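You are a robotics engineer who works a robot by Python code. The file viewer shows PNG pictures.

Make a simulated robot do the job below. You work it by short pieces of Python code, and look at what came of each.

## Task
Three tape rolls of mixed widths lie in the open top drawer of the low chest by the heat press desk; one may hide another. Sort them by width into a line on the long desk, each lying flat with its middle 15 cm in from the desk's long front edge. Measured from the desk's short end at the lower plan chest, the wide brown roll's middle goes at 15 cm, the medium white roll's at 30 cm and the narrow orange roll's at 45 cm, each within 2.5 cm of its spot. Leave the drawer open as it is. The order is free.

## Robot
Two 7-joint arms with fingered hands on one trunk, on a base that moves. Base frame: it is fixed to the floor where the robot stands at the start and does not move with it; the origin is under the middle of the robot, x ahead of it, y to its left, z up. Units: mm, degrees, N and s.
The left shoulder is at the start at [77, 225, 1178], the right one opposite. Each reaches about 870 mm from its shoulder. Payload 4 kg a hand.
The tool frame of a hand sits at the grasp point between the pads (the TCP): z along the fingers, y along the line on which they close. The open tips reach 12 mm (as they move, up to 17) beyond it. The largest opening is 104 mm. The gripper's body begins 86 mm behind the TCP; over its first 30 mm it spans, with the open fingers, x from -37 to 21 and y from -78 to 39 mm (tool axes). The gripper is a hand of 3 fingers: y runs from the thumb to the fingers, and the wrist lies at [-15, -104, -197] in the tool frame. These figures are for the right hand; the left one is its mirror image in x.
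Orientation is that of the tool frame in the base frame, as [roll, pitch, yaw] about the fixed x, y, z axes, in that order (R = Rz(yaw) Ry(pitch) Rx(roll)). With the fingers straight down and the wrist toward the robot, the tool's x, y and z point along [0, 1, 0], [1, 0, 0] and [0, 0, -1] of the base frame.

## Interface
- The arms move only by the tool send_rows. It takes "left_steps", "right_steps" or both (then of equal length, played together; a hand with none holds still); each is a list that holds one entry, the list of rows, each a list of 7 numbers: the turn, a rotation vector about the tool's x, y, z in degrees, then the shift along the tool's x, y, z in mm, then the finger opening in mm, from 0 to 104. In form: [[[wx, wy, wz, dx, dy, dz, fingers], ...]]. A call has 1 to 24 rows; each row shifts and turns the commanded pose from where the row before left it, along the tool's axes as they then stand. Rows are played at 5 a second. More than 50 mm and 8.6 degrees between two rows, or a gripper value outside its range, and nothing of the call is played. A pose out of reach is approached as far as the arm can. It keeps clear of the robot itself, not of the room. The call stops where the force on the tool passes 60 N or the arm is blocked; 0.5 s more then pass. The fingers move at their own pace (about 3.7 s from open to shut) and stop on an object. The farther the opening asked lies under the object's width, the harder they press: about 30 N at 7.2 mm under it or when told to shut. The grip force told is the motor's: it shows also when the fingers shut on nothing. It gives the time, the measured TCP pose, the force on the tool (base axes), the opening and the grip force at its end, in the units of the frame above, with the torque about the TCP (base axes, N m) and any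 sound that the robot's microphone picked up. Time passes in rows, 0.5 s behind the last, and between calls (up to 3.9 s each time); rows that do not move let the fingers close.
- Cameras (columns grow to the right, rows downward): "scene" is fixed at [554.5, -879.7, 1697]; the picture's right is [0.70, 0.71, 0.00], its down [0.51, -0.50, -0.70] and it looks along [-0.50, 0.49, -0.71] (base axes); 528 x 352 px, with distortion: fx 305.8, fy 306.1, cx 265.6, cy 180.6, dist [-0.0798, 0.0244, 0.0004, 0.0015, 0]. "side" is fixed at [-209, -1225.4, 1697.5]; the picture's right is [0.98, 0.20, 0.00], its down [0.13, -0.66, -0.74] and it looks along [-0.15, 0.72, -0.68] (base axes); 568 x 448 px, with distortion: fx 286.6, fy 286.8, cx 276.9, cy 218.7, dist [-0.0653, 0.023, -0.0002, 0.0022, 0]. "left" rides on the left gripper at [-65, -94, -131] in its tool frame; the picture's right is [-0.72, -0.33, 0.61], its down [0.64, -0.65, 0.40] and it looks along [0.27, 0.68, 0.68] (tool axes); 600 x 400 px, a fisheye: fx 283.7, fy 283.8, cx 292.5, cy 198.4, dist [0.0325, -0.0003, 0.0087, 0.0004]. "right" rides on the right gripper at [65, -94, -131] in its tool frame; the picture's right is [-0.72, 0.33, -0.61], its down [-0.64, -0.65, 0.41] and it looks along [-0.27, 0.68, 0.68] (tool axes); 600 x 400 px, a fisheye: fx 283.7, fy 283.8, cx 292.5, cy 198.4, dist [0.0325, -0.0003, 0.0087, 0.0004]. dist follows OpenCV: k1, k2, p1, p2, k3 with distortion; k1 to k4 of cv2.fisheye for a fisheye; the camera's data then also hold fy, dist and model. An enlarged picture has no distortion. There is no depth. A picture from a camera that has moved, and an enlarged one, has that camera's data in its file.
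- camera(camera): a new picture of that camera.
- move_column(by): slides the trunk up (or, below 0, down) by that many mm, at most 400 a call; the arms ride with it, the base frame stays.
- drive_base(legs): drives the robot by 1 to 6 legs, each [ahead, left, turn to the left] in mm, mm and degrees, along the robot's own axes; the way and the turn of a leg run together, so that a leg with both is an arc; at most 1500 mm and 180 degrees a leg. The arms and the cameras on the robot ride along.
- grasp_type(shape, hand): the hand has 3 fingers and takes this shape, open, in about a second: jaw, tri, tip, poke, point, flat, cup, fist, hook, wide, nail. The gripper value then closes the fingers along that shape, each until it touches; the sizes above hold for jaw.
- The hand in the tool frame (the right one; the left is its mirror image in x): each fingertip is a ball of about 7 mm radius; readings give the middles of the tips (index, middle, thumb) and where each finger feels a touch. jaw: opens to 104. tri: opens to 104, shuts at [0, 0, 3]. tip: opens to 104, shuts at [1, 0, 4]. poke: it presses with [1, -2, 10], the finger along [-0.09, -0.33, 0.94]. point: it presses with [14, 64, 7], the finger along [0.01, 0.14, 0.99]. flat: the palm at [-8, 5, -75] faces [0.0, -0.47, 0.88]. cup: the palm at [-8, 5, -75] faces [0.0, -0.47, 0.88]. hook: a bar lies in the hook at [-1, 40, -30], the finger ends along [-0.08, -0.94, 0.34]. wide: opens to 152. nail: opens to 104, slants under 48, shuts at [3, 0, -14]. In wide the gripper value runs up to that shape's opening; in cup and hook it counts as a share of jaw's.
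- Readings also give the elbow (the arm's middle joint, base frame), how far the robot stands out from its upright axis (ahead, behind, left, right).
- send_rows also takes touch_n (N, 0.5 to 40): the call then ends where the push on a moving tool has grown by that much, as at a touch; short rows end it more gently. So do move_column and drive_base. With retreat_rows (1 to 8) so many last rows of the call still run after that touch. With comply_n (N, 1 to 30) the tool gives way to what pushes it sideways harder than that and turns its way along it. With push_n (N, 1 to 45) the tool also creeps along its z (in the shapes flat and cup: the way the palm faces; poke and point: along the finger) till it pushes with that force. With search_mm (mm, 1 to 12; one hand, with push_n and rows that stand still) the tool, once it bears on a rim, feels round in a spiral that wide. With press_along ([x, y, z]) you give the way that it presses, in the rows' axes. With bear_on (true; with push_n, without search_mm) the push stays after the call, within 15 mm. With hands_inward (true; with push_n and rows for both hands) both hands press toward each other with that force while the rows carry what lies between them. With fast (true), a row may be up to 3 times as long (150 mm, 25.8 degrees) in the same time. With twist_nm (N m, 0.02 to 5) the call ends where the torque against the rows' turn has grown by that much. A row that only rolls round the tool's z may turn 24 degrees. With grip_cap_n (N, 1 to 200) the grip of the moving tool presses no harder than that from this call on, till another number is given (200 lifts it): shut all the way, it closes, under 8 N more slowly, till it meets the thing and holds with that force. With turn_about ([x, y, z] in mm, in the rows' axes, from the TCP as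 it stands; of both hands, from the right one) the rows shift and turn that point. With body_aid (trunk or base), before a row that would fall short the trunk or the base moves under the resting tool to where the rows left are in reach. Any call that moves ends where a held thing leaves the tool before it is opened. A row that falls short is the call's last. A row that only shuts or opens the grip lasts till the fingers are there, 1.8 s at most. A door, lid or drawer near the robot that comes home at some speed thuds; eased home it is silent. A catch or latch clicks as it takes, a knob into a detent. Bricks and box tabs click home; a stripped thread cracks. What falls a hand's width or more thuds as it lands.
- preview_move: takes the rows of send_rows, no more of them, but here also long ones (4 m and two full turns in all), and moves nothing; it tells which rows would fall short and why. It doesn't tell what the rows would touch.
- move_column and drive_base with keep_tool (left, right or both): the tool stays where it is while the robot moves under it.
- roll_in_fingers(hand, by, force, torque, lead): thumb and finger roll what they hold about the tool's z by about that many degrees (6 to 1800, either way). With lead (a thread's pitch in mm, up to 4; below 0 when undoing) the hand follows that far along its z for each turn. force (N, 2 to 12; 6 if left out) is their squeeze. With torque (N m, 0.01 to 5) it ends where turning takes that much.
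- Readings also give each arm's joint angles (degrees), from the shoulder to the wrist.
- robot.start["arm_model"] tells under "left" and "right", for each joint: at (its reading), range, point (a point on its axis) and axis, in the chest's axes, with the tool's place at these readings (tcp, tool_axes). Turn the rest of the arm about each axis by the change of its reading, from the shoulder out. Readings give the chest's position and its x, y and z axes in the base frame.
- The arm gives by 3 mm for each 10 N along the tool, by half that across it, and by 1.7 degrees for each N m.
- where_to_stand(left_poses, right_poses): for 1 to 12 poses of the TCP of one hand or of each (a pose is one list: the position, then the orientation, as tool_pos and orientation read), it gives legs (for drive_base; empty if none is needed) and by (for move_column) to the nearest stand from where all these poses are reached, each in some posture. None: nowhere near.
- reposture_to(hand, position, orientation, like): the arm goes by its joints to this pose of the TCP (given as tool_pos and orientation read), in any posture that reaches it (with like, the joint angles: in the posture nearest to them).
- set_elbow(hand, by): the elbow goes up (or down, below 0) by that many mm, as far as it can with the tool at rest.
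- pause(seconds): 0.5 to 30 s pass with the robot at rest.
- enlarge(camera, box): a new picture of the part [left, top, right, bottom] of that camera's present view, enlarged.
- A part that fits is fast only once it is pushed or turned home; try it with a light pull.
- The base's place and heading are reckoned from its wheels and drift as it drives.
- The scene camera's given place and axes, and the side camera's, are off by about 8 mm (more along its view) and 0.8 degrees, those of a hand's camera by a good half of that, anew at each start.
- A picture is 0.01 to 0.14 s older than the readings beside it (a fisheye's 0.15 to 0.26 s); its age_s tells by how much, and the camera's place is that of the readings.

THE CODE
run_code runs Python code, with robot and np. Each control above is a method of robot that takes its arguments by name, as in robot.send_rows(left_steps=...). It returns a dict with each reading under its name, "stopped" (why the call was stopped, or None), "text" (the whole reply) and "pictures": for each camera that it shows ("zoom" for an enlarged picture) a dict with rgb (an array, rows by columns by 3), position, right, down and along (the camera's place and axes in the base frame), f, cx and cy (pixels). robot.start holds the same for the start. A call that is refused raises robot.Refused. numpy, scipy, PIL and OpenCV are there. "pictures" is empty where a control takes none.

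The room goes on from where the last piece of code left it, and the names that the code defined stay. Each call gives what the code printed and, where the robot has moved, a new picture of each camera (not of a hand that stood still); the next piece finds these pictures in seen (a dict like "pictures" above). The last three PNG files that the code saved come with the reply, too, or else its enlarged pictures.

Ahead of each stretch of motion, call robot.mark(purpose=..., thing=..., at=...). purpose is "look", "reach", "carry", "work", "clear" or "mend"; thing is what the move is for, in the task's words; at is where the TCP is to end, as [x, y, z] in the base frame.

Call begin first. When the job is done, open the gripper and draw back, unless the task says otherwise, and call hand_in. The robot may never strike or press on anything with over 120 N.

Request:
begin()

```text
The code runs in /workdir/runs/start0.
time: 0.0
left_tool_pos: [441.7, -16.2, 927.1]
left_orientation: [-179.8, 0.0, 90.1]
left_force: [0.5, 0.1, 0.1]
left_wrist_torque: [0.0, 0.01, -0.01]
left_gripper_width: 103.4
left_finger_force: 0.1
left_shape: jaw
left_fingertips: [[-6.5, 58.5, 3.4], [11.7, 58.9, 3.3], [-0.1, -59.0, 2.0]]
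left_joint angles: [20.8, -5.0, -36.6, 125.5, -18.0, -115.0, 32.6]
left_elbow: [205.2, 170.1, 886.5]
right_tool_pos: [372.2, -432.0, 990.8]
right_orientation: [-179.8, 0.0, 90.1]
right_force: [0.2, 0.5, 0.8]
right_wrist_torque: [0.0, -0.01, 0.0]
right_gripper_width: 103.5
right_finger_force: 0.0
right_shape: jaw
right_fingertips: [[7.3, 57.8, 2.8], [-11.5, 58.7, 3.1], [-0.1, -59.8, 2.4]]
right_joint angles: [-51.8, 77.5, 50.7, 133.6, 75.4, -58.4, 24.2]
right_elbow: [-44.5, -530.6, 1175.8]
trunk travel left (down, up): [-592.0, 348.0]
robot x, y, heading: [-0.1, -0.6, 0.1]
stands out: [518.0, 306.0, 288.0, 594.0]
chest position: [1.0, -2.6, 1175.8]
chest axes: [[1.0, 0.0, -0.0012], [0.0, 1.0, 0.0021], [0.0012, -0.0021, 1.0]]
at 0 s; pictures: scene, right, left, side
```

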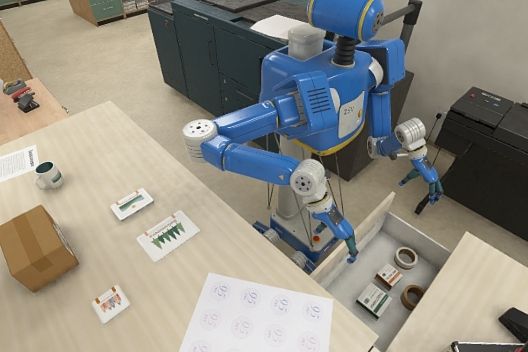

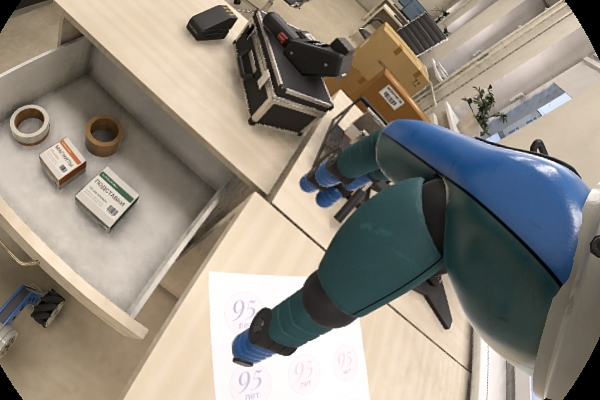

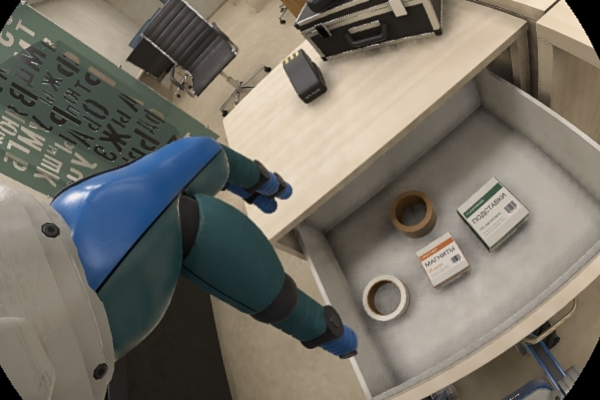

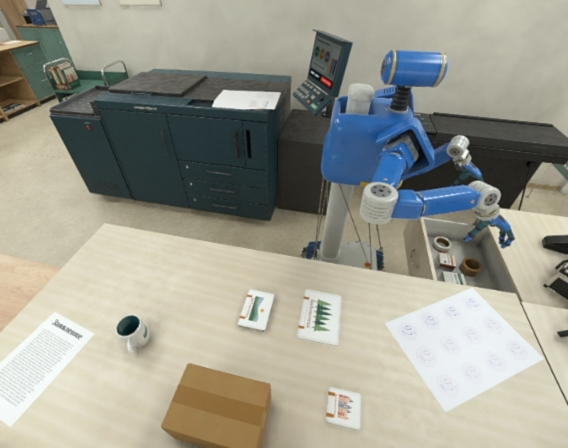

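```python
import pprint
st=robot.start
print({k:v for k,v in st.items() if k not in('pictures','text')})
for k,p in st['pictures'].items():
    print(k,{a:b for a,b in p.items() if a!='rgb'})
z1=robot.enlarge(camera='left',box=[340,160,540,340])
z2=robot.enlarge(camera='right',box=[0,80,160,240])
z3=robot.enlarge(camera='scene',box=[340,220,450,330])
```

```text
{'stopped': None, 'time': 0.0, 'left_tool_pos': [441.7, -16.2, 927.1], 'left_orientation': [-179.8, 0.0, 90.1], 'left_force': [0.5, 0.1, 0.1], 'left_wrist_torque': [0.0, 0.01, -0.01], 'left_gripper_width': 103.4, 'left_finger_force': 0.1, 'left_shape': 'jaw', 'left_fingertips': [[-6.5, 58.5, 3.4], [11.7, 58.9, 3.3], [-0.1, -59.0, 2.0]], 'left_joint angles': [20.8, -5.0, -36.6, 125.5, -18.0, -115.0, 32.6], 'left_elbow': [205.2, 170.1, 886.5], 'right_tool_pos': [372.2, -432.0, 990.8], 'right_orientation': [-179.8, 0.0, 90.1], 'right_force': [0.2, 0.5, 0.8], 'right_wrist_torque': [0.0, -0.01, 0.0], 'right_gripper_width': 103.5, 'right_finger_force': 0.0, 'right_shape': 'jaw', 'right_fingertips': [[7.3, 57.8, 2.8], [-11.5, 58.7, 3.1], [-0.1, -59.8, 2.4]], 'right_joint angles': [-51.8, 77.5, 50.7, 133.6, 75.4, -58.4, 24.2], 'right_elbow': [-44.5, -530.6, 1175.8], 'trunk travel left (down, up)': [-592.0, 348.0], 'robot x, y, heading': [-0.1, -0.6, 0.1], 'stands out': [518.0, 306.0, 288.0, 594.0], 'chest position': [1.0, -2.6, 1175.8], 'chest axes': [[1.0, 0.0, -0.0012], [0.0, 1.0, 0.0021], [0.0012, -0.0021, 1.0]], 'arm_model': {'left': {'at': [20.79, -5.01, -36.59, 125.5, -17.95, -115.03, 32.6], 'range': [[-66.0, 170.0], [-23.0, 147.0], [-147.0, 147.0], [2.0, 144.0], [-164.0, 164.0], [-115.0, 115.0], [-172.0, 172.0]], 'point': [[68.6, 157.5, 0.6], [75.9, 227.1, 1.8], [107.6, 216.8, -88.3], [201.6, 172.6, -289.0], [257.5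, 108.5, -224.6], [334.6, 2.8, -50.7], [367.8, 2.7, -94.6]], 'axis': [[0.0004, -0.956, -0.2935], [0.9344, -0.1042, 0.3405], [-0.3298, 0.1072, 0.9379], [-0.6648, -0.7317, -0.1502], [-0.3541, 0.4858, -0.7991], [-0.4297, -0.8435, -0.3223], [-0.6028, 0.0022, 0.7979]], 'slides': [False, False, False, False, False, False, False], 'tcp': [439.3, -12.8, -247.8], 'tool_axes': [[-0.0002, 1.0, -0.003], [1.0, 0.0003, 0.0013], [0.0013, -0.003, -1.0]]}, 'right': {'at': [-51.85, 77.46, 50.66, 133.56, 75.44, -58.43, 24.21], 'range': [[-66.0, 170.0], [-23.0, 147.0], [-147.0, 147.0], [2.0, 144.0], [-164.0, 164.0], [-115.0, 115.0], [-172.0, 172.0]], 'point': [[68.6, -152.5, 1.3], [52.3, -220.1, 9.0], [14.8, -308.5, 5.6], [-44.9, -526.3, -1.0], [61.4, -518.5, 4.0], [264.9, -442.2, 14.8], [298.0, -442.3, -29.1]], 'axis': [[-0.0004, -0.9547, 0.2976], [-0.6187, 0.234, 0.75], [-0.39, -0.9202, -0.0346], [-0.0461, -0.018, 0.9988], [0.9352, 0.3507, 0.0495], [0.3283, -0.9108, 0.2504], [0.6029, -0.0021, -0.7978]], 'slides': [False, False, False, False, False, False, False], 'tcp': [369.6, -427.7, -182.4], 'tool_axes': [[-0.0012, 1.0, -0.0035], [1.0, 0.0012, 0.0013], [0.0013, -0.0035, -1.0]]}}}
scene {'position': array([ 554.5, -879.7, 1697. ]), 'right': array([0.7047, 0.7095, 0.    ]), 'down': array([ 0.5067, -0.5033, -0.7   ]), 'along': array([-0.4967,  0.4932, -0.7142]), 'f': 305.8, 'cx': 265.6, 'cy': 180.6, 'fy': 306.1, 'dist': array([-0.0798,  0.0244,  0.0004,  0.0015,  0.    ]), 'model': 'radial', 'age_s': 0.114}
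right {'position': array([ 278.5, -367.2, 1121.5]), 'right': array([ 0.3269, -0.7197,  0.6125]), 'down': array([-0.6531, -0.6405, -0.404 ]), 'along': array([ 0.683 , -0.268 , -0.6795]), 'f': 283.7, 'cx': 292.5, 'cy': 198.4, 'fy': 283.8, 'dist': array([ 0.0325, -0.0003,  0.0087,  0.0004]), 'model': 'fisheye', 'age_s': 0.261}
left {'position': array([ 348. ,  -81.7, 1058.1]), 'right': array([-0.3269, -0.7191, -0.6133]), 'down': array([-0.6541,  0.6405, -0.4023]), 'along': array([ 0.6821,  0.2696, -0.6797]), 'f': 283.7, 'cx': 292.5, 'cy': 198.4, 'fy': 283.8, 'dist': array([ 0.0325, -0.0003,  0.0087,  0.0004]), 'model': 'fisheye', 'age_s': 0.227}
side {'position': array([ -209. , -1225.4,  1697.5]), 'right': array([0.9802, 0.1982, 0.    ]), 'down': array([ 0.1338, -0.6619, -0.7376]), 'along': array([-0.1462,  0.7229, -0.6753]), 'f': 286.6, 'cx': 276.9, 'cy': 218.7, 'fy': 286.8, 'dist': array([-0.0653,  0.023 , -0.0002,  0.0022,  0.    ]), 'model': 'radial', 'age_s': 0.095}
at 0 s; pictures: 002_zoom.png, 003_zoom.png, 004_zoom.png
```

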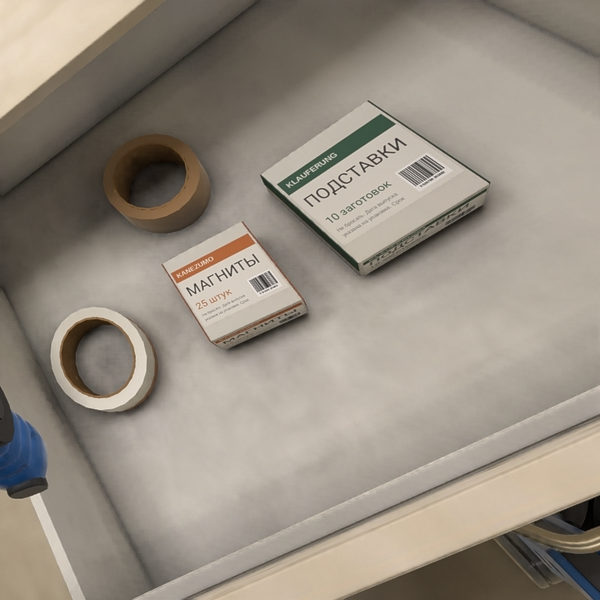

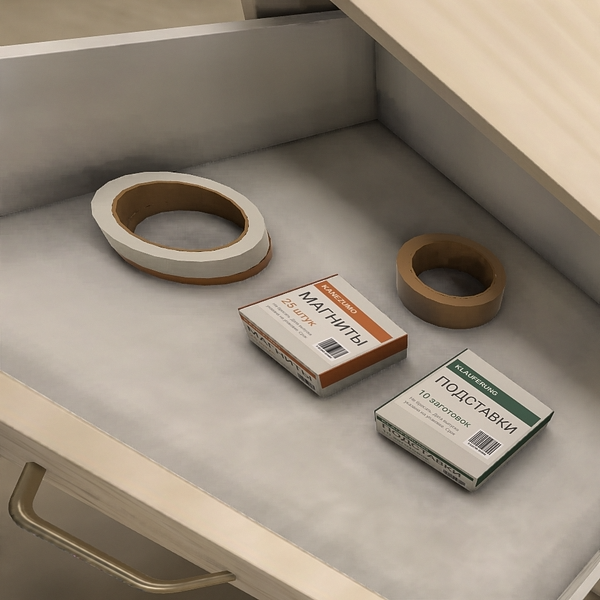

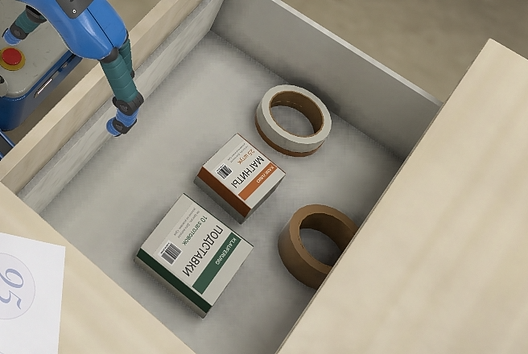

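```python
import cv2
from PIL import Image
for z in (z1,z2,z3):
    print({a:(b if a!='rgb' else b.shape) for a,b in z['pictures']['zoom'].items()})
def ray(p,u,v):
    f=p['f'];fy=p.get('fy',f)
    K=np.array([[f,0,p['cx']],[0,fy,p['cy']],[0,0,1.]])
    pt=np.array([[[u,v]]],float)
    m=p.get('model')
    if m=='fisheye': x,y=cv2.fisheye.undistortPoints(pt,K,np.array(p['dist'],float))[0,0]
    elif m=='radial': x,y=cv2.undistortPointsIter(pt,K,np.array(p['dist'],float),None,None,(3,100,1e-9))[0,0]
    else: x,y=(u-p['cx'])/f,(v-p['cy'])/fy
    d=x*np.array(p['right'])+y*np.array(p['down'])+np.array(p['along'])
    return np.array(p['position'],float),d/np.linalg.norm(d)
def proj(p,P):
    P=np.atleast_2d(np.array(P,float))-np.array(p['position'])
    c=np.stack([P@np.array(p['right']),P@np.array(p['down']),P@np.array(p['along'])],1)
    f=p['f'];fy=p.get('fy',f)
    K=np.array([[f,0,p['cx']],[0,fy,p['cy']],[0,0,1.]])
    m=p.get('model')
    if m=='fisheye': return cv2.fisheye.projectPoints(c[None],np.zeros(3),np.zeros(3),K,np.array(p['dist'],float))[0][0]
    d=np.array(p['dist'],float) if m=='radial' else np.zeros(5)
    return cv2.projectPoints(c,np.zeros(3),np.zeros(3),K,d)[0][:,0]
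def onz(p,u,v,z):
    o,d=ray(p,u,v); return o+d*(z-o[2])/d[2]
def tri(obs):
    A=np.zeros((3,3));b=np.zeros(3);R=[]
    for p,u,v in obs:
        o,d=ray(p,u,v);M=np.eye(3)-np.outer(d,d);A+=M;b+=M@o;R.append((o,M))
    X=np.linalg.solve(A,b)
    return X.round(1),[round(float(np.linalg.norm(M@(X-o))),1) for o,M in R]
def zoom(cam,box):
    return robot.enlarge(camera=cam,box=box)['pictures']['zoom']
def save(p,name,s=1):
    im=Image.fromarray(np.asarray(p['rgb'] if isinstance(p,dict) else p).astype(np.uint8))
    if s!=1: im=im.resize((int(im.width*s),int(im.height*s)),Image.LANCZOS)
    im.save(name)
P0=st['pictures']
save(P0['scene'],'a.png',2.5);save(P0['side'],'b.png',2.5);save(P0['right'],'c.png',2.5)
```

```text
{'position': array([ 348. ,  -81.7, 1058.1]), 'right': array([-0.3269, -0.7191, -0.6133]), 'down': array([-0.6541,  0.6405, -0.4023]), 'along': array([ 0.6821,  0.2696, -0.6797]), 'f': 549.1, 'cx': -93.4, 'cy': 150.4, 'age_s': 0.227, 'rgb': (600, 600, 3)}
{'position': array([ 278.5, -367.2, 1121.5]), 'right': array([ 0.3269, -0.7197,  0.6125]), 'down': array([-0.6531, -0.6405, -0.404 ]), 'along': array([ 0.683 , -0.268 , -0.6795]), 'f': 521.1, 'cx': 862.0, 'cy': 417.1, 'age_s': 0.261, 'rgb': (600, 600, 3)}
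{'position': array([ 554.5, -879.7, 1697. ]), 'right': array([0.7047, 0.7095, 0.    ]), 'down': array([ 0.5067, -0.5033, -0.7   ]), 'along': array([-0.4967,  0.4932, -0.7142]), 'f': 936.3, 'cx': -143.9, 'cy': -121.3, 'age_s': 0.114, 'rgb': (354, 528, 3)}
at 0 s; pictures: a.png, b.png, c.png
```

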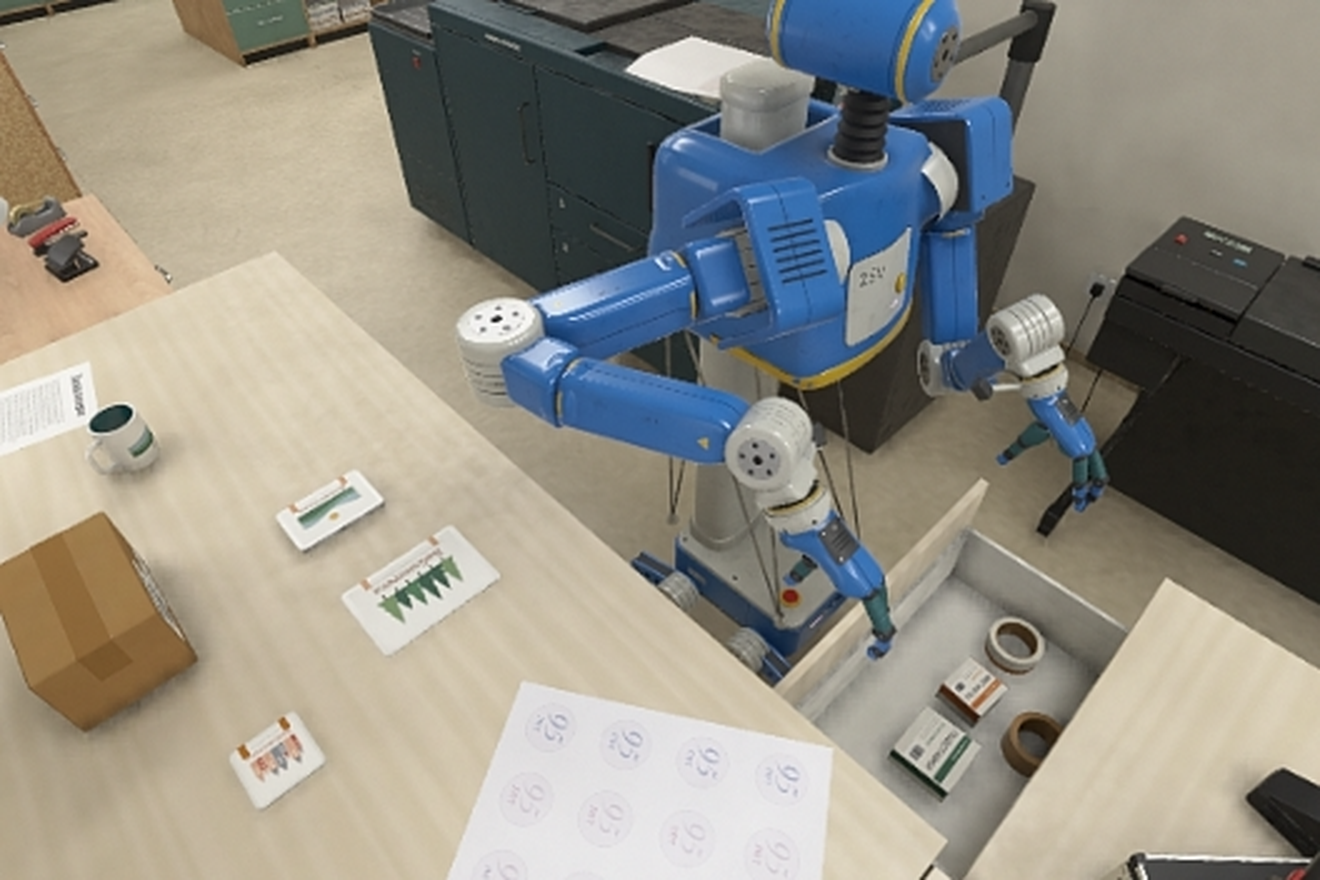

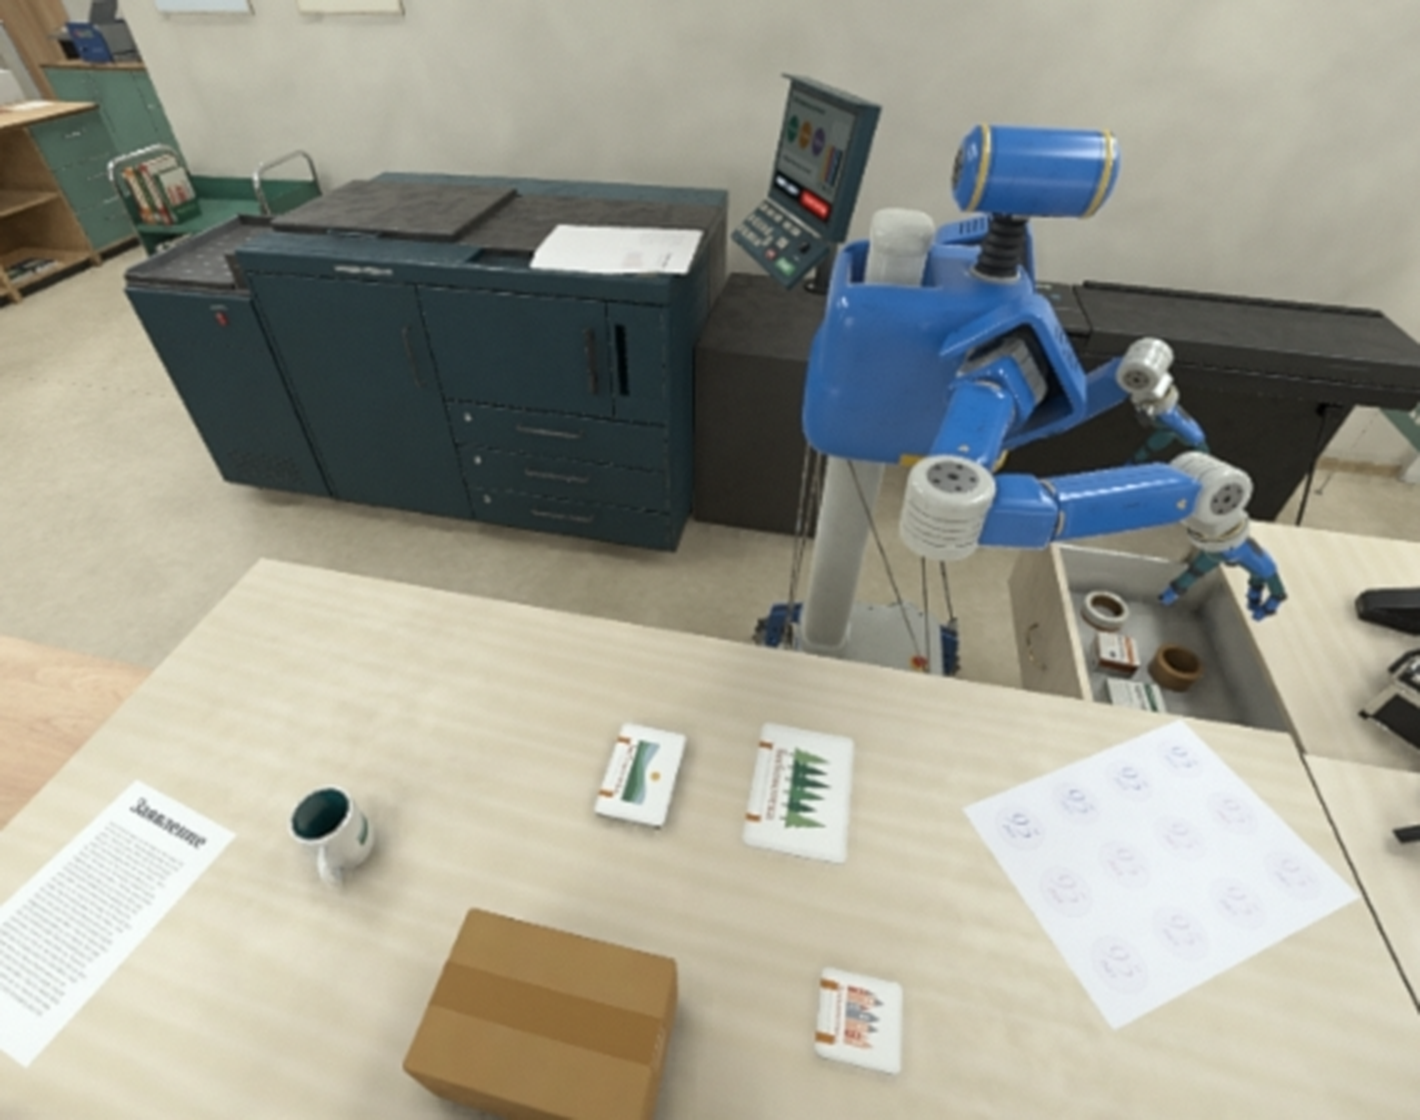

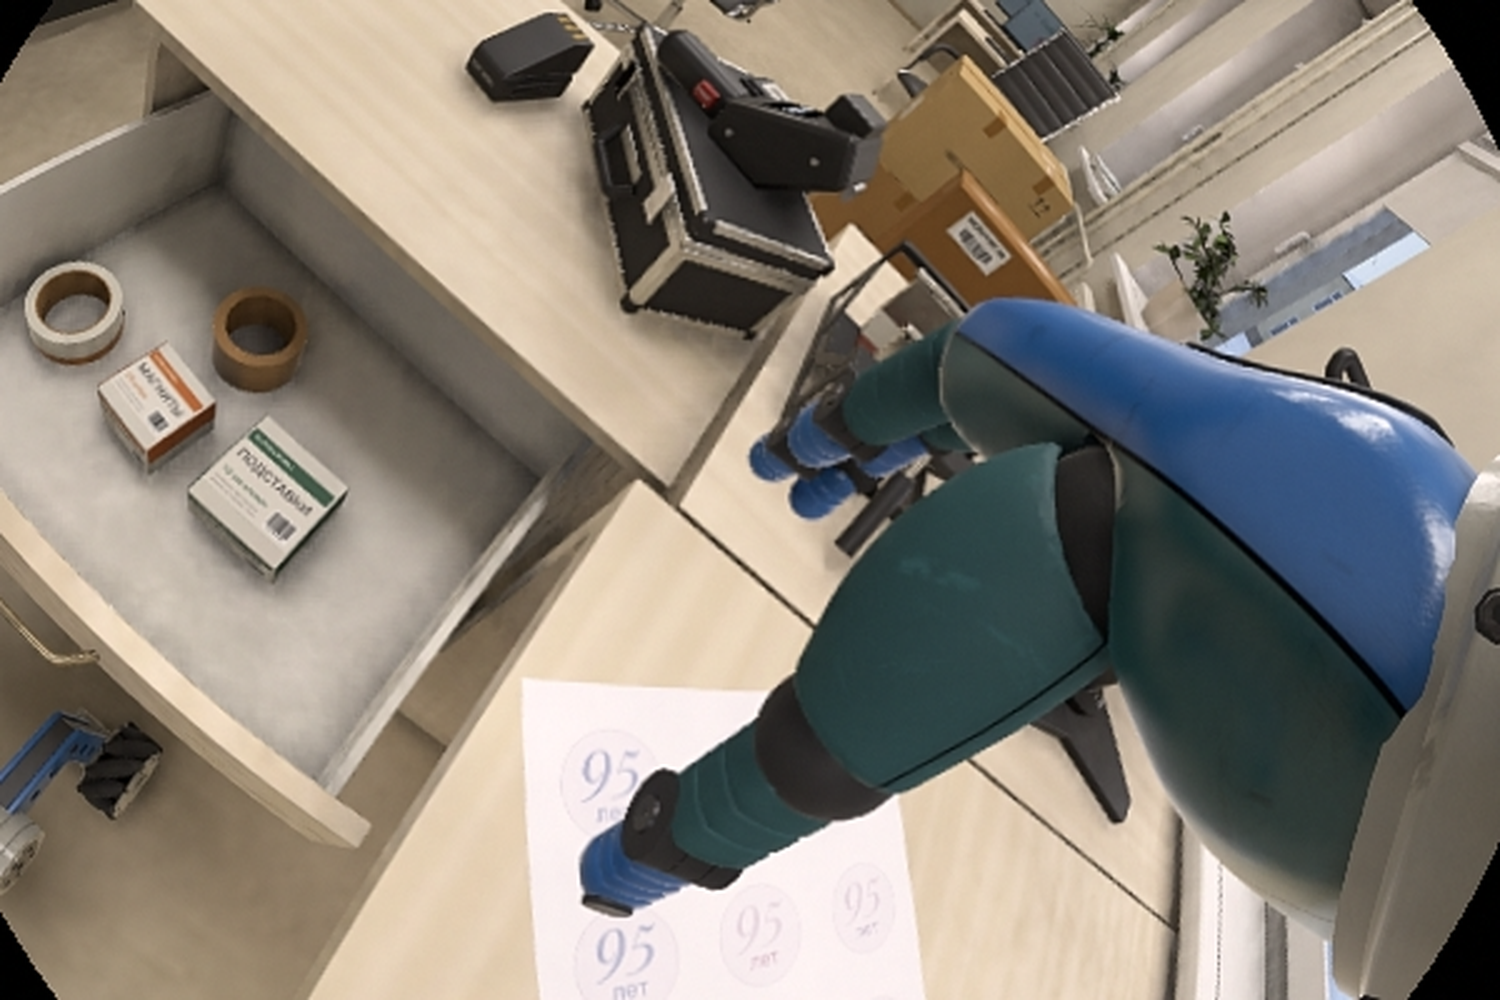

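```python
Za=zoom('scene',[0,0,180,180]);Zb=zoom('side',[0,190,200,390]);Zc=zoom('side',[440,230,568,358])
save(Za,'a.png',2);save(Zb,'b.png',2);save(Zc,'c.png',2)
for z in (Za,Zb,Zc): print(z['rgb'].shape,z['f'],z['cx'],z['cy'])
```

```text
(354, 528, 3) 562.5 531.8 355.2
(447, 568, 3) 608.4 653.6 63.6
(447, 568, 3) 956.9 -460.2 -38.5
at 0 s; pictures: a.png, b.png, c.png
```

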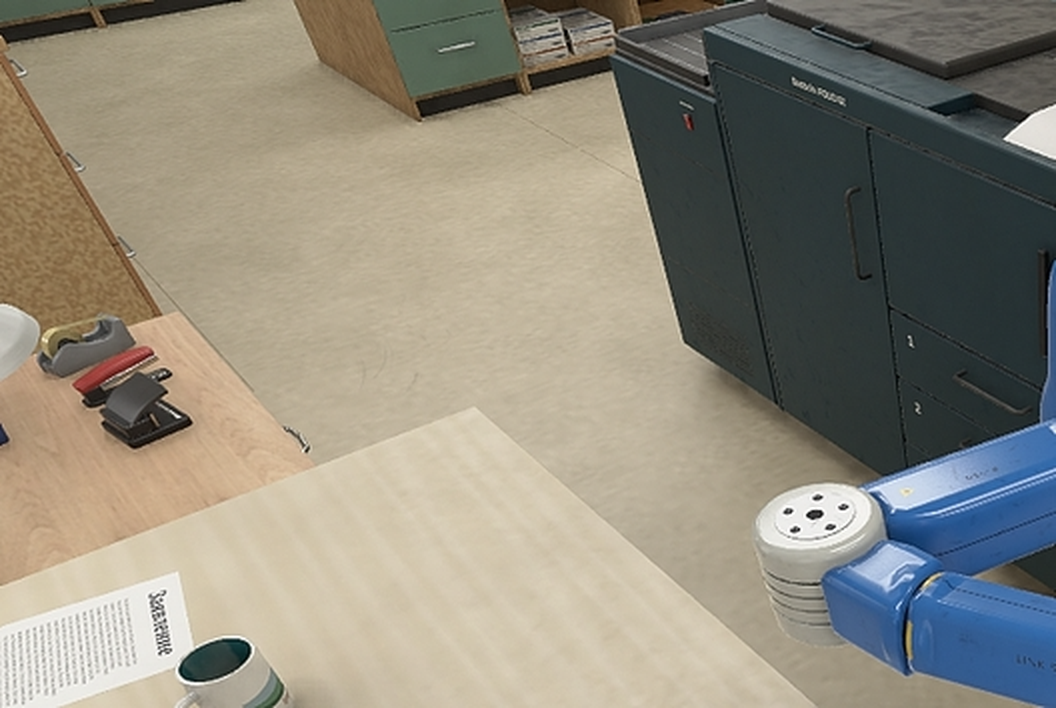

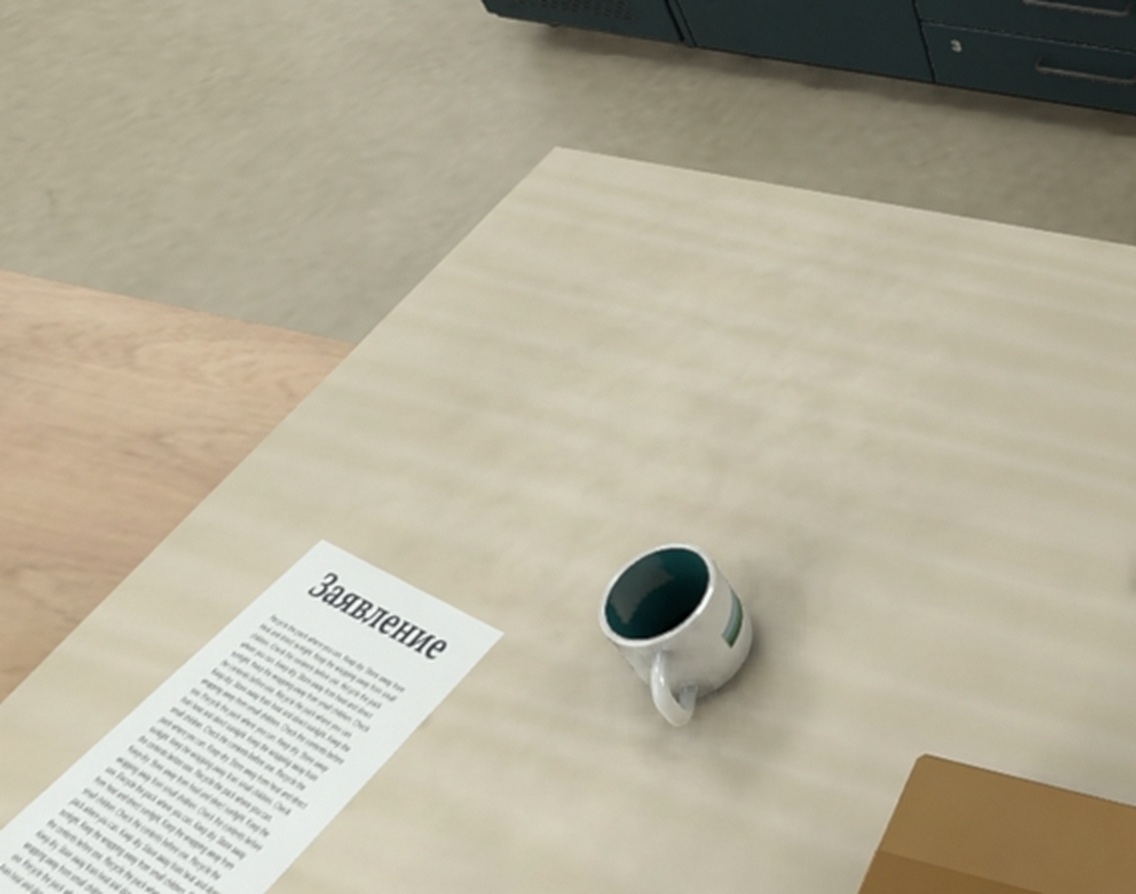

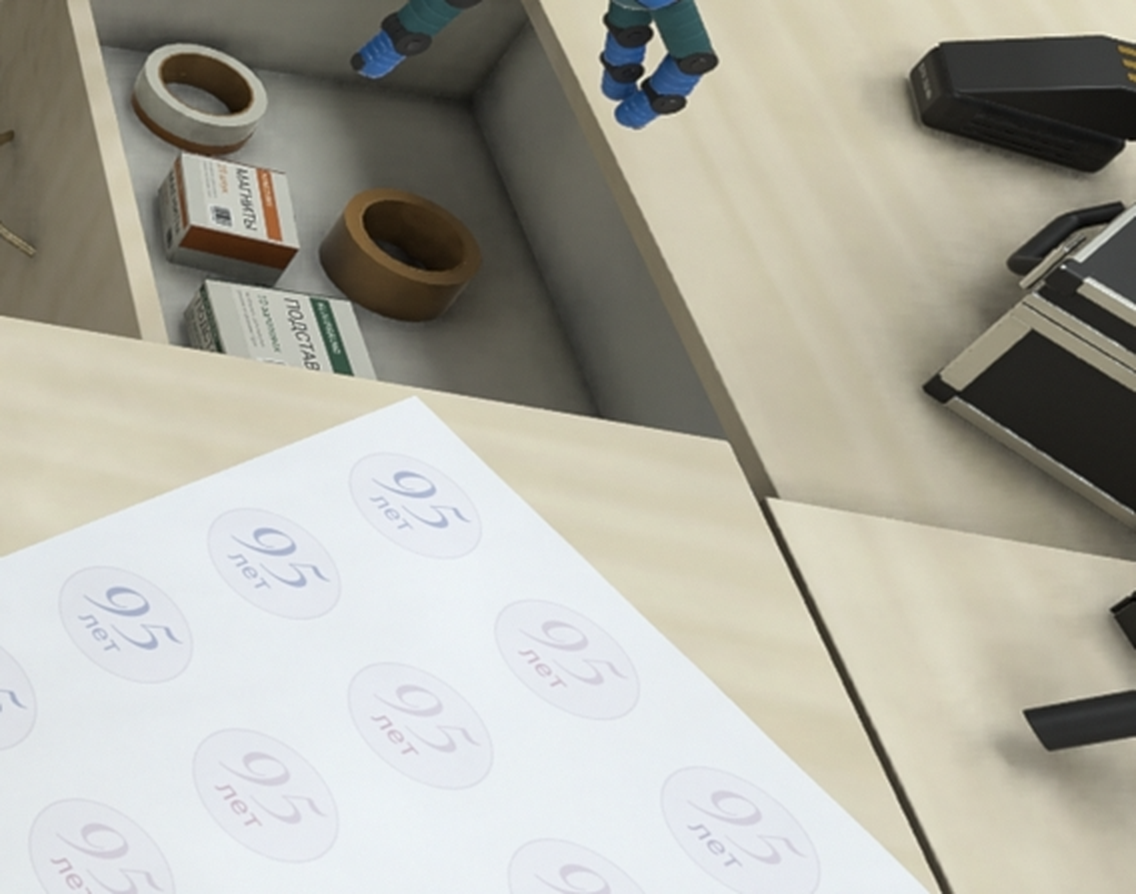

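```python
S,D,Rr,L=P0['scene'],P0['side'],P0['right'],P0['left']
Z1,Z2,Z3=[z['pictures']['zoom'] for z in (z1,z2,z3)]
def h(x,s): return (x+.5)/s-.5
def o(p,u,v,s=1): return (p,h(u,s),h(v,s))
print('A',tri([o(Za,475,407,2),o(Zb,557,147,2)]))
print('B',tri([o(S,946,842,2.5),o(Zc,728,441,2),o(Rr,638,480,2.5)]))
print('paper1',tri([o(S,832,748,2.5),o(Zc,415,396,2),o(Rr,523,678,2.5)]))
print('paper2',tri([o(S,523,681,2.5),o(D,963,808,2.5)]))
print('zay',tri([o(Za,178,572,2),o(Zb,323,540,2)]))
print('white top',tri([o(Z1,98,358),o(Z2,181,215),o(Z3,295,113),o(Zc,206,85,2)]))
print('brown top',tri([o(Z1,151,176),o(Z2,452,268),o(Zc,414,232,2)]))
print('mag corners',tri([o(Z1,162,264),o(Z2,238,309),o(Z3,237,133),o(Zc,181,153,2)]),tri([o(Z1,242,221),o(Z2,337,274),o(Z3,284,174),o(Zc,283,172,2)]))
print('chest corner',tri([o(S,1167,578,2.5),o(Z3,490,39),o(L,270,243)]))
print('drawer front L',tri([o(S,985,480,2.5),o(D,1052,540,2.5)]))
```

```text
A (array([-1228.5,  -421.8,   762.7]), [0.5, 0.5])
B (array([ 589. , -446.2,  753.6]), [4.3, 6.6, 8.3])
paper1 (array([ 424.1, -450. ,  753.2]), [5.6, 5.9, 7.4])
paper2 (array([  68.3, -668.3,  749.1]), [2.0, 2.0])
zay (array([-1115.6,  -883.6,   757.6]), [1.9, 1.9])
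white top (array([510.,  54., 507.]), [6.9, 6.3, 8.6, 10.1])
brown top (array([633.2, -90.8, 508.5]), [2.8, 5.9, 5.3])
mag corners (array([480.2, -53.3, 541.1]), [58.6, 15.4, 18.3, 29.6]) (array([ 520.6, -100.6,  578.6]), [18.9, 20.6, 17.7, 20.5])
chest corner (array([627.9, 121.3, 749.8]), [6.7, 5.3, 12.0])
drawer front L (array([327.9, 102.9, 692.1]), [49.5, 49.5])
at 0 s; pictures: none, as the robot has not moved
```

```python
def zat(cam,P,half,pic=None):
    p=pic or P0[cam]
    u,v=proj(p,P)[0];H,W=p['rgb'].shape[:2]
    b=[max(0,u-half),max(0,v-half),min(W,u+half),min(H,v+half)]
    return zoom(cam,[int(round(x)) for x in b])
C=[540,-60,490]
ZL=zat('left',C,75);ZR=zat('right',C,62);ZS=zat('scene',C,36)
for z,n in((ZL,'a'),(ZR,'b'),(ZS,'c')): save(z,n+'.png',2); print(z['rgb'].shape)
```

```text
(600, 600, 3)
(600, 600, 3)
(354, 528, 3)
at 0 s; pictures: a.png, b.png, c.png
```

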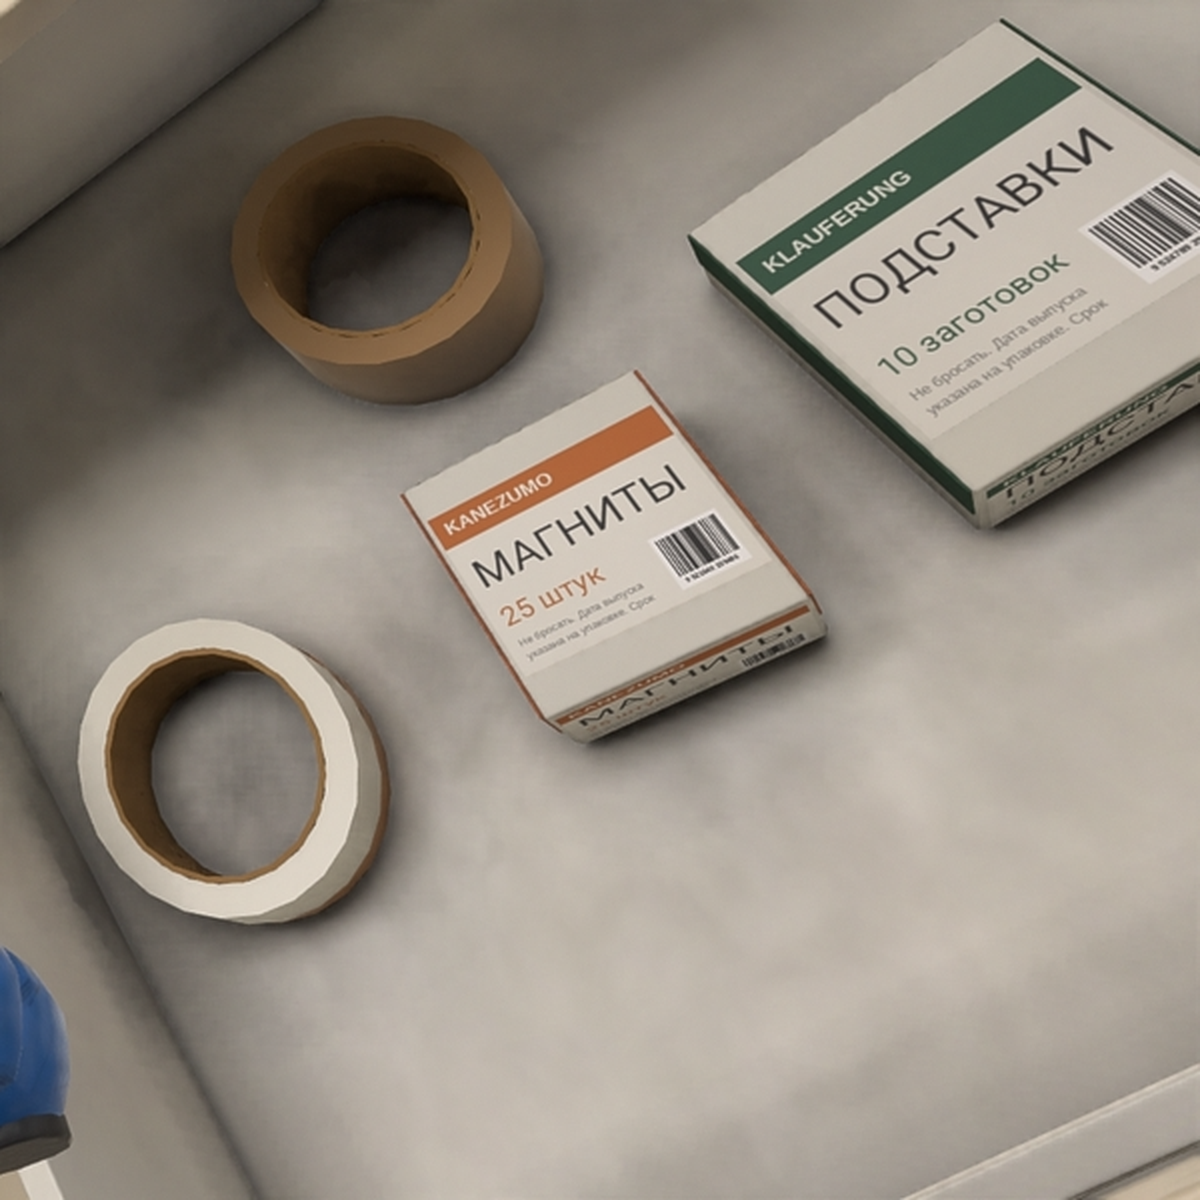

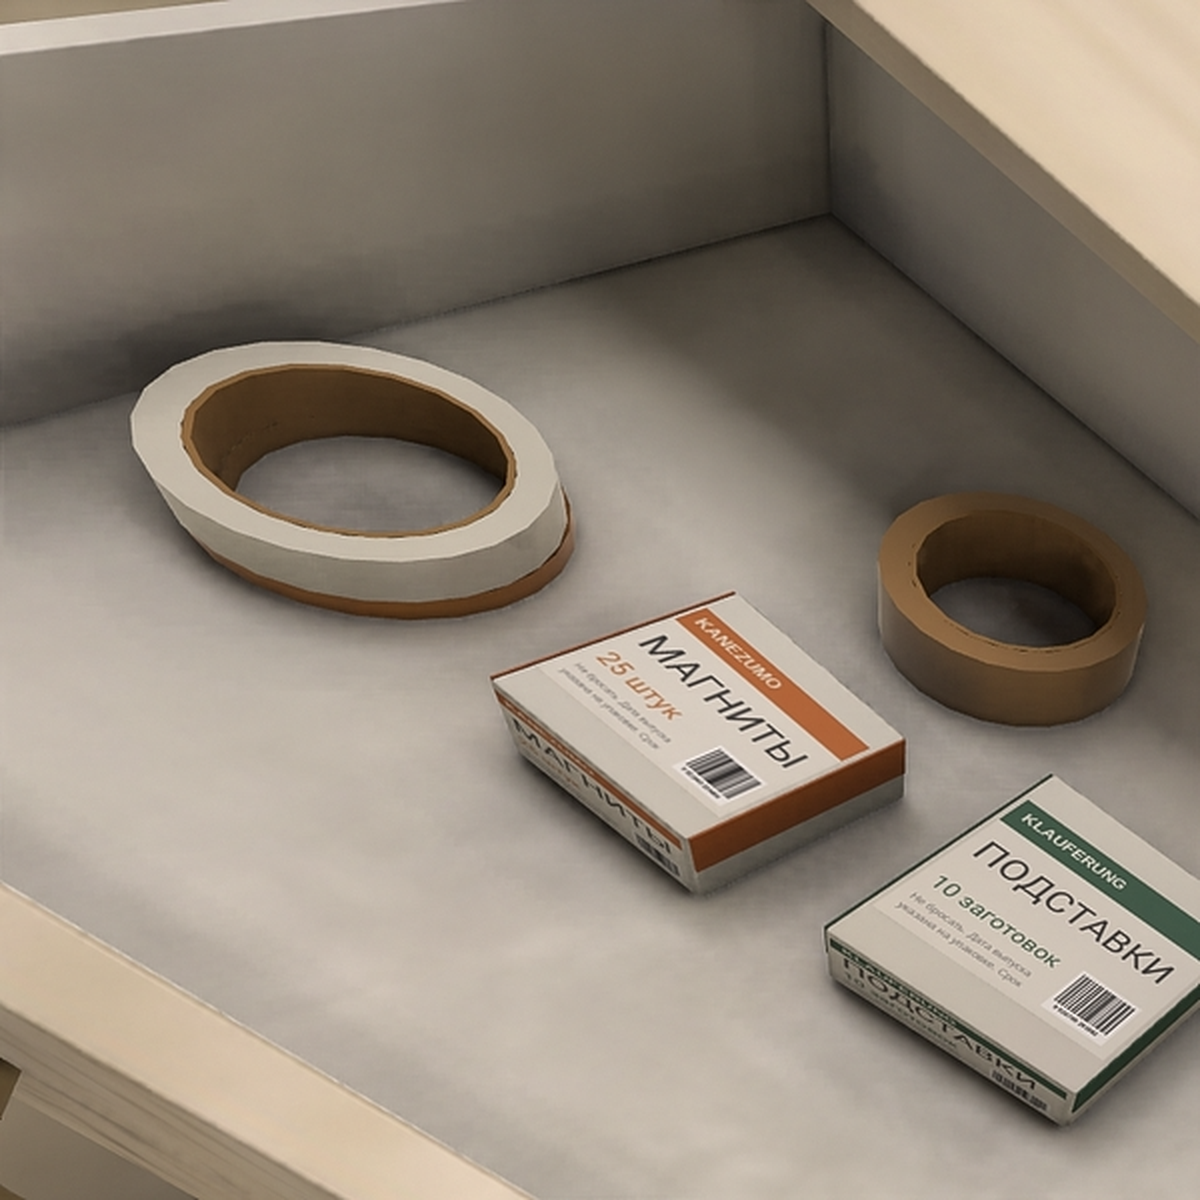

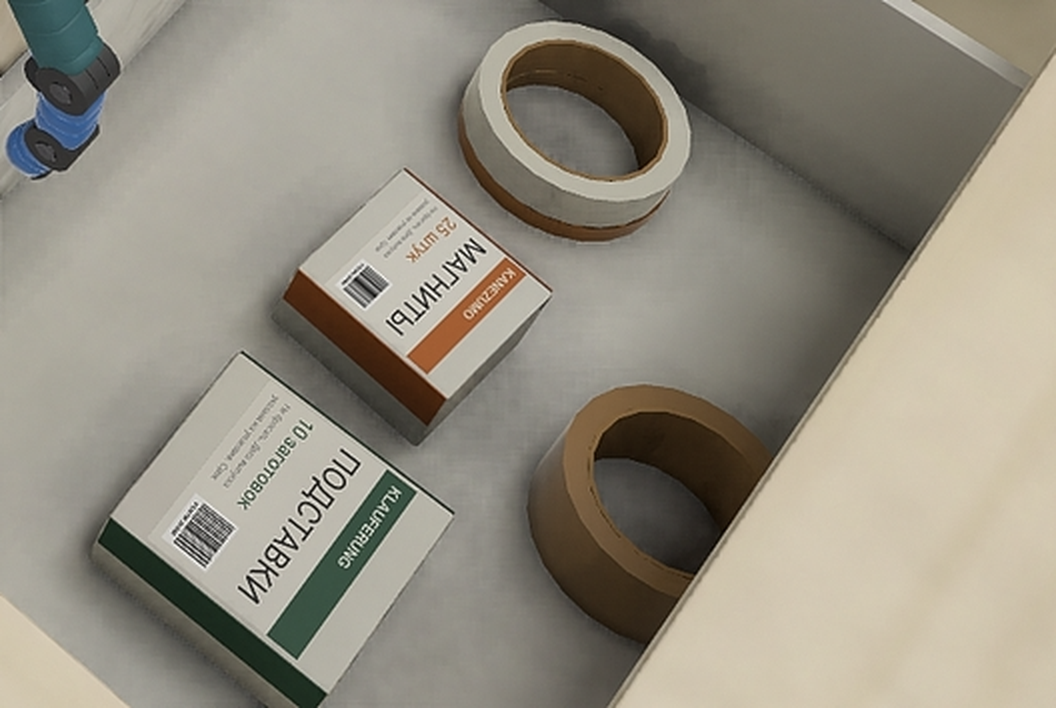

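```python
ZR2=zoom('right',[170,170,400,400]);ZS2=zoom('scene',[260,235,420,352]);ZS3=zoom('scene',[360,150,490,250])
for z,n in((ZR2,'a'),(ZS2,'b'),(ZS3,'c')): save(z,n+'.png',2); print(z['rgb'].shape)
```

```text
(600, 600, 3)
(354, 528, 3)
(354, 528, 3)
at 0 s; pictures: a.png, b.png, c.png
```

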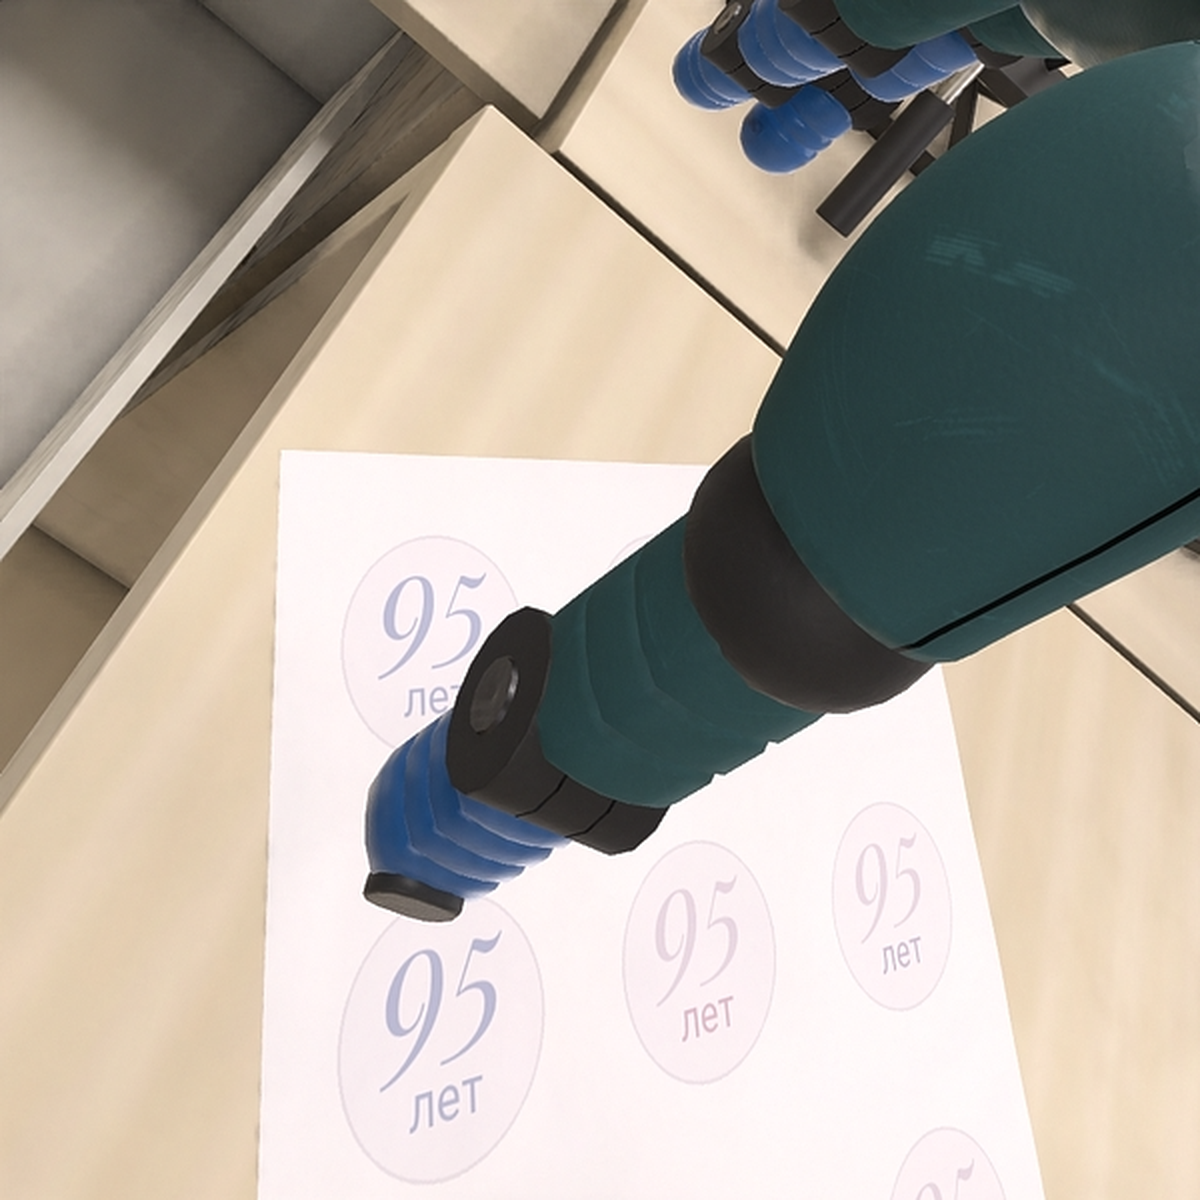

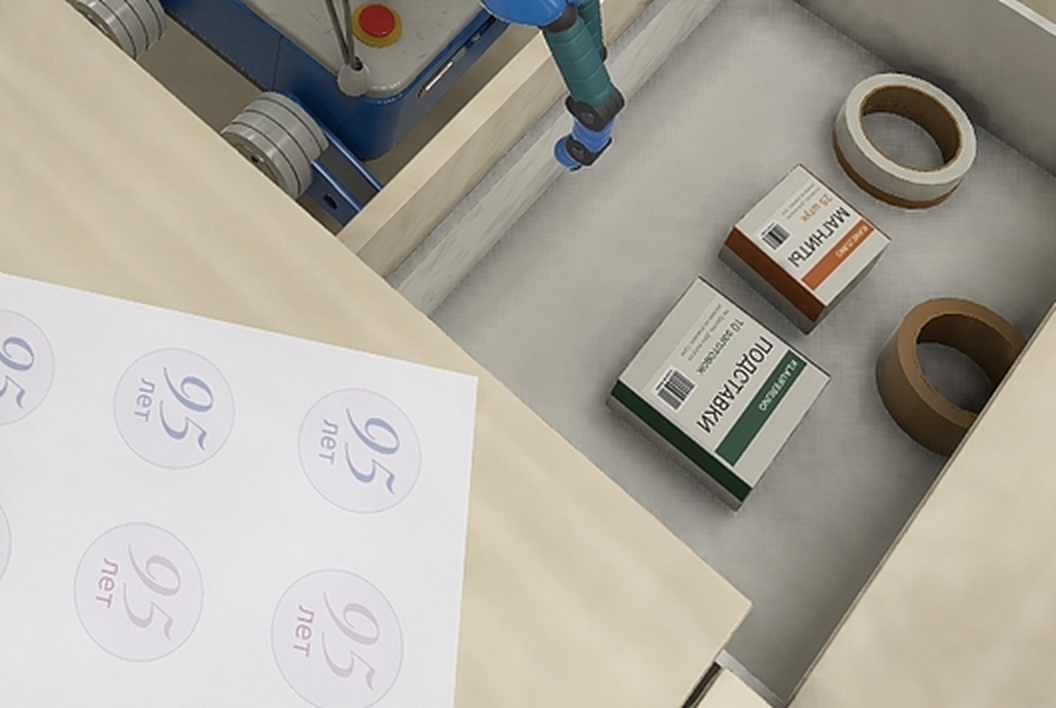

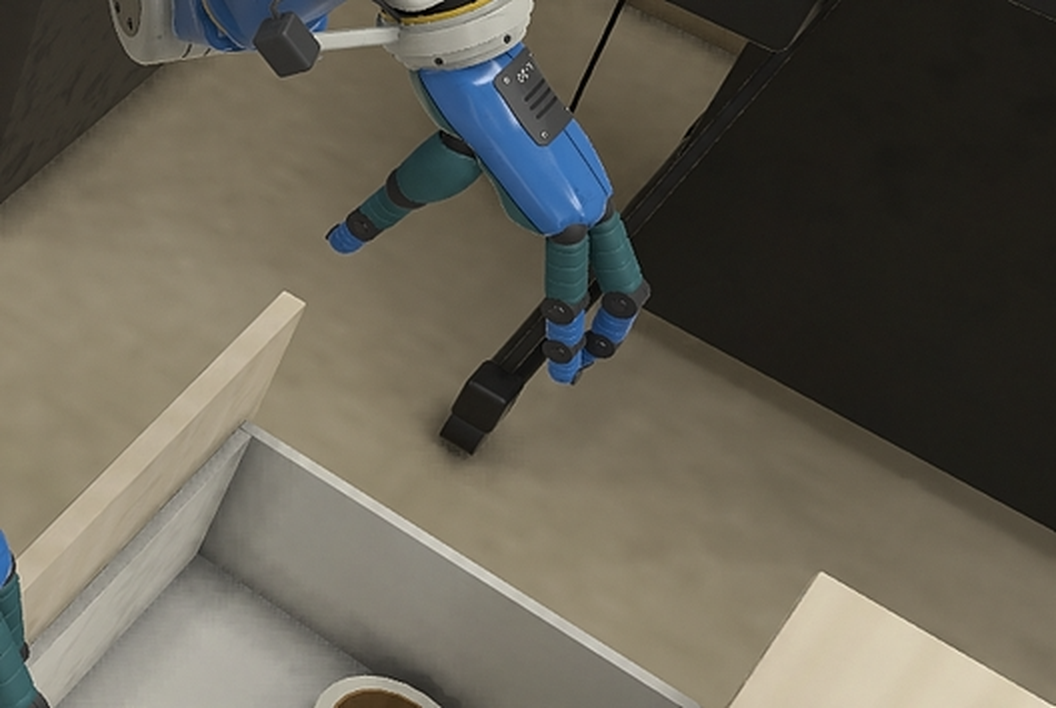

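```python
ZD2=zoom('side',[400,150,530,255]);ZL2=zoom('left',[220,150,420,400]);ZS4=zoom('scene',[80,180,260,330])
for z,n in((ZD2,'a'),(ZL2,'b'),(ZS4,'c')): save(z,n+'.png',2); print(z['rgb'].shape)
```

```text
(447, 568, 3)
(600, 600, 3)
(354, 528, 3)
at 0 s; pictures: a.png, b.png, c.png
```

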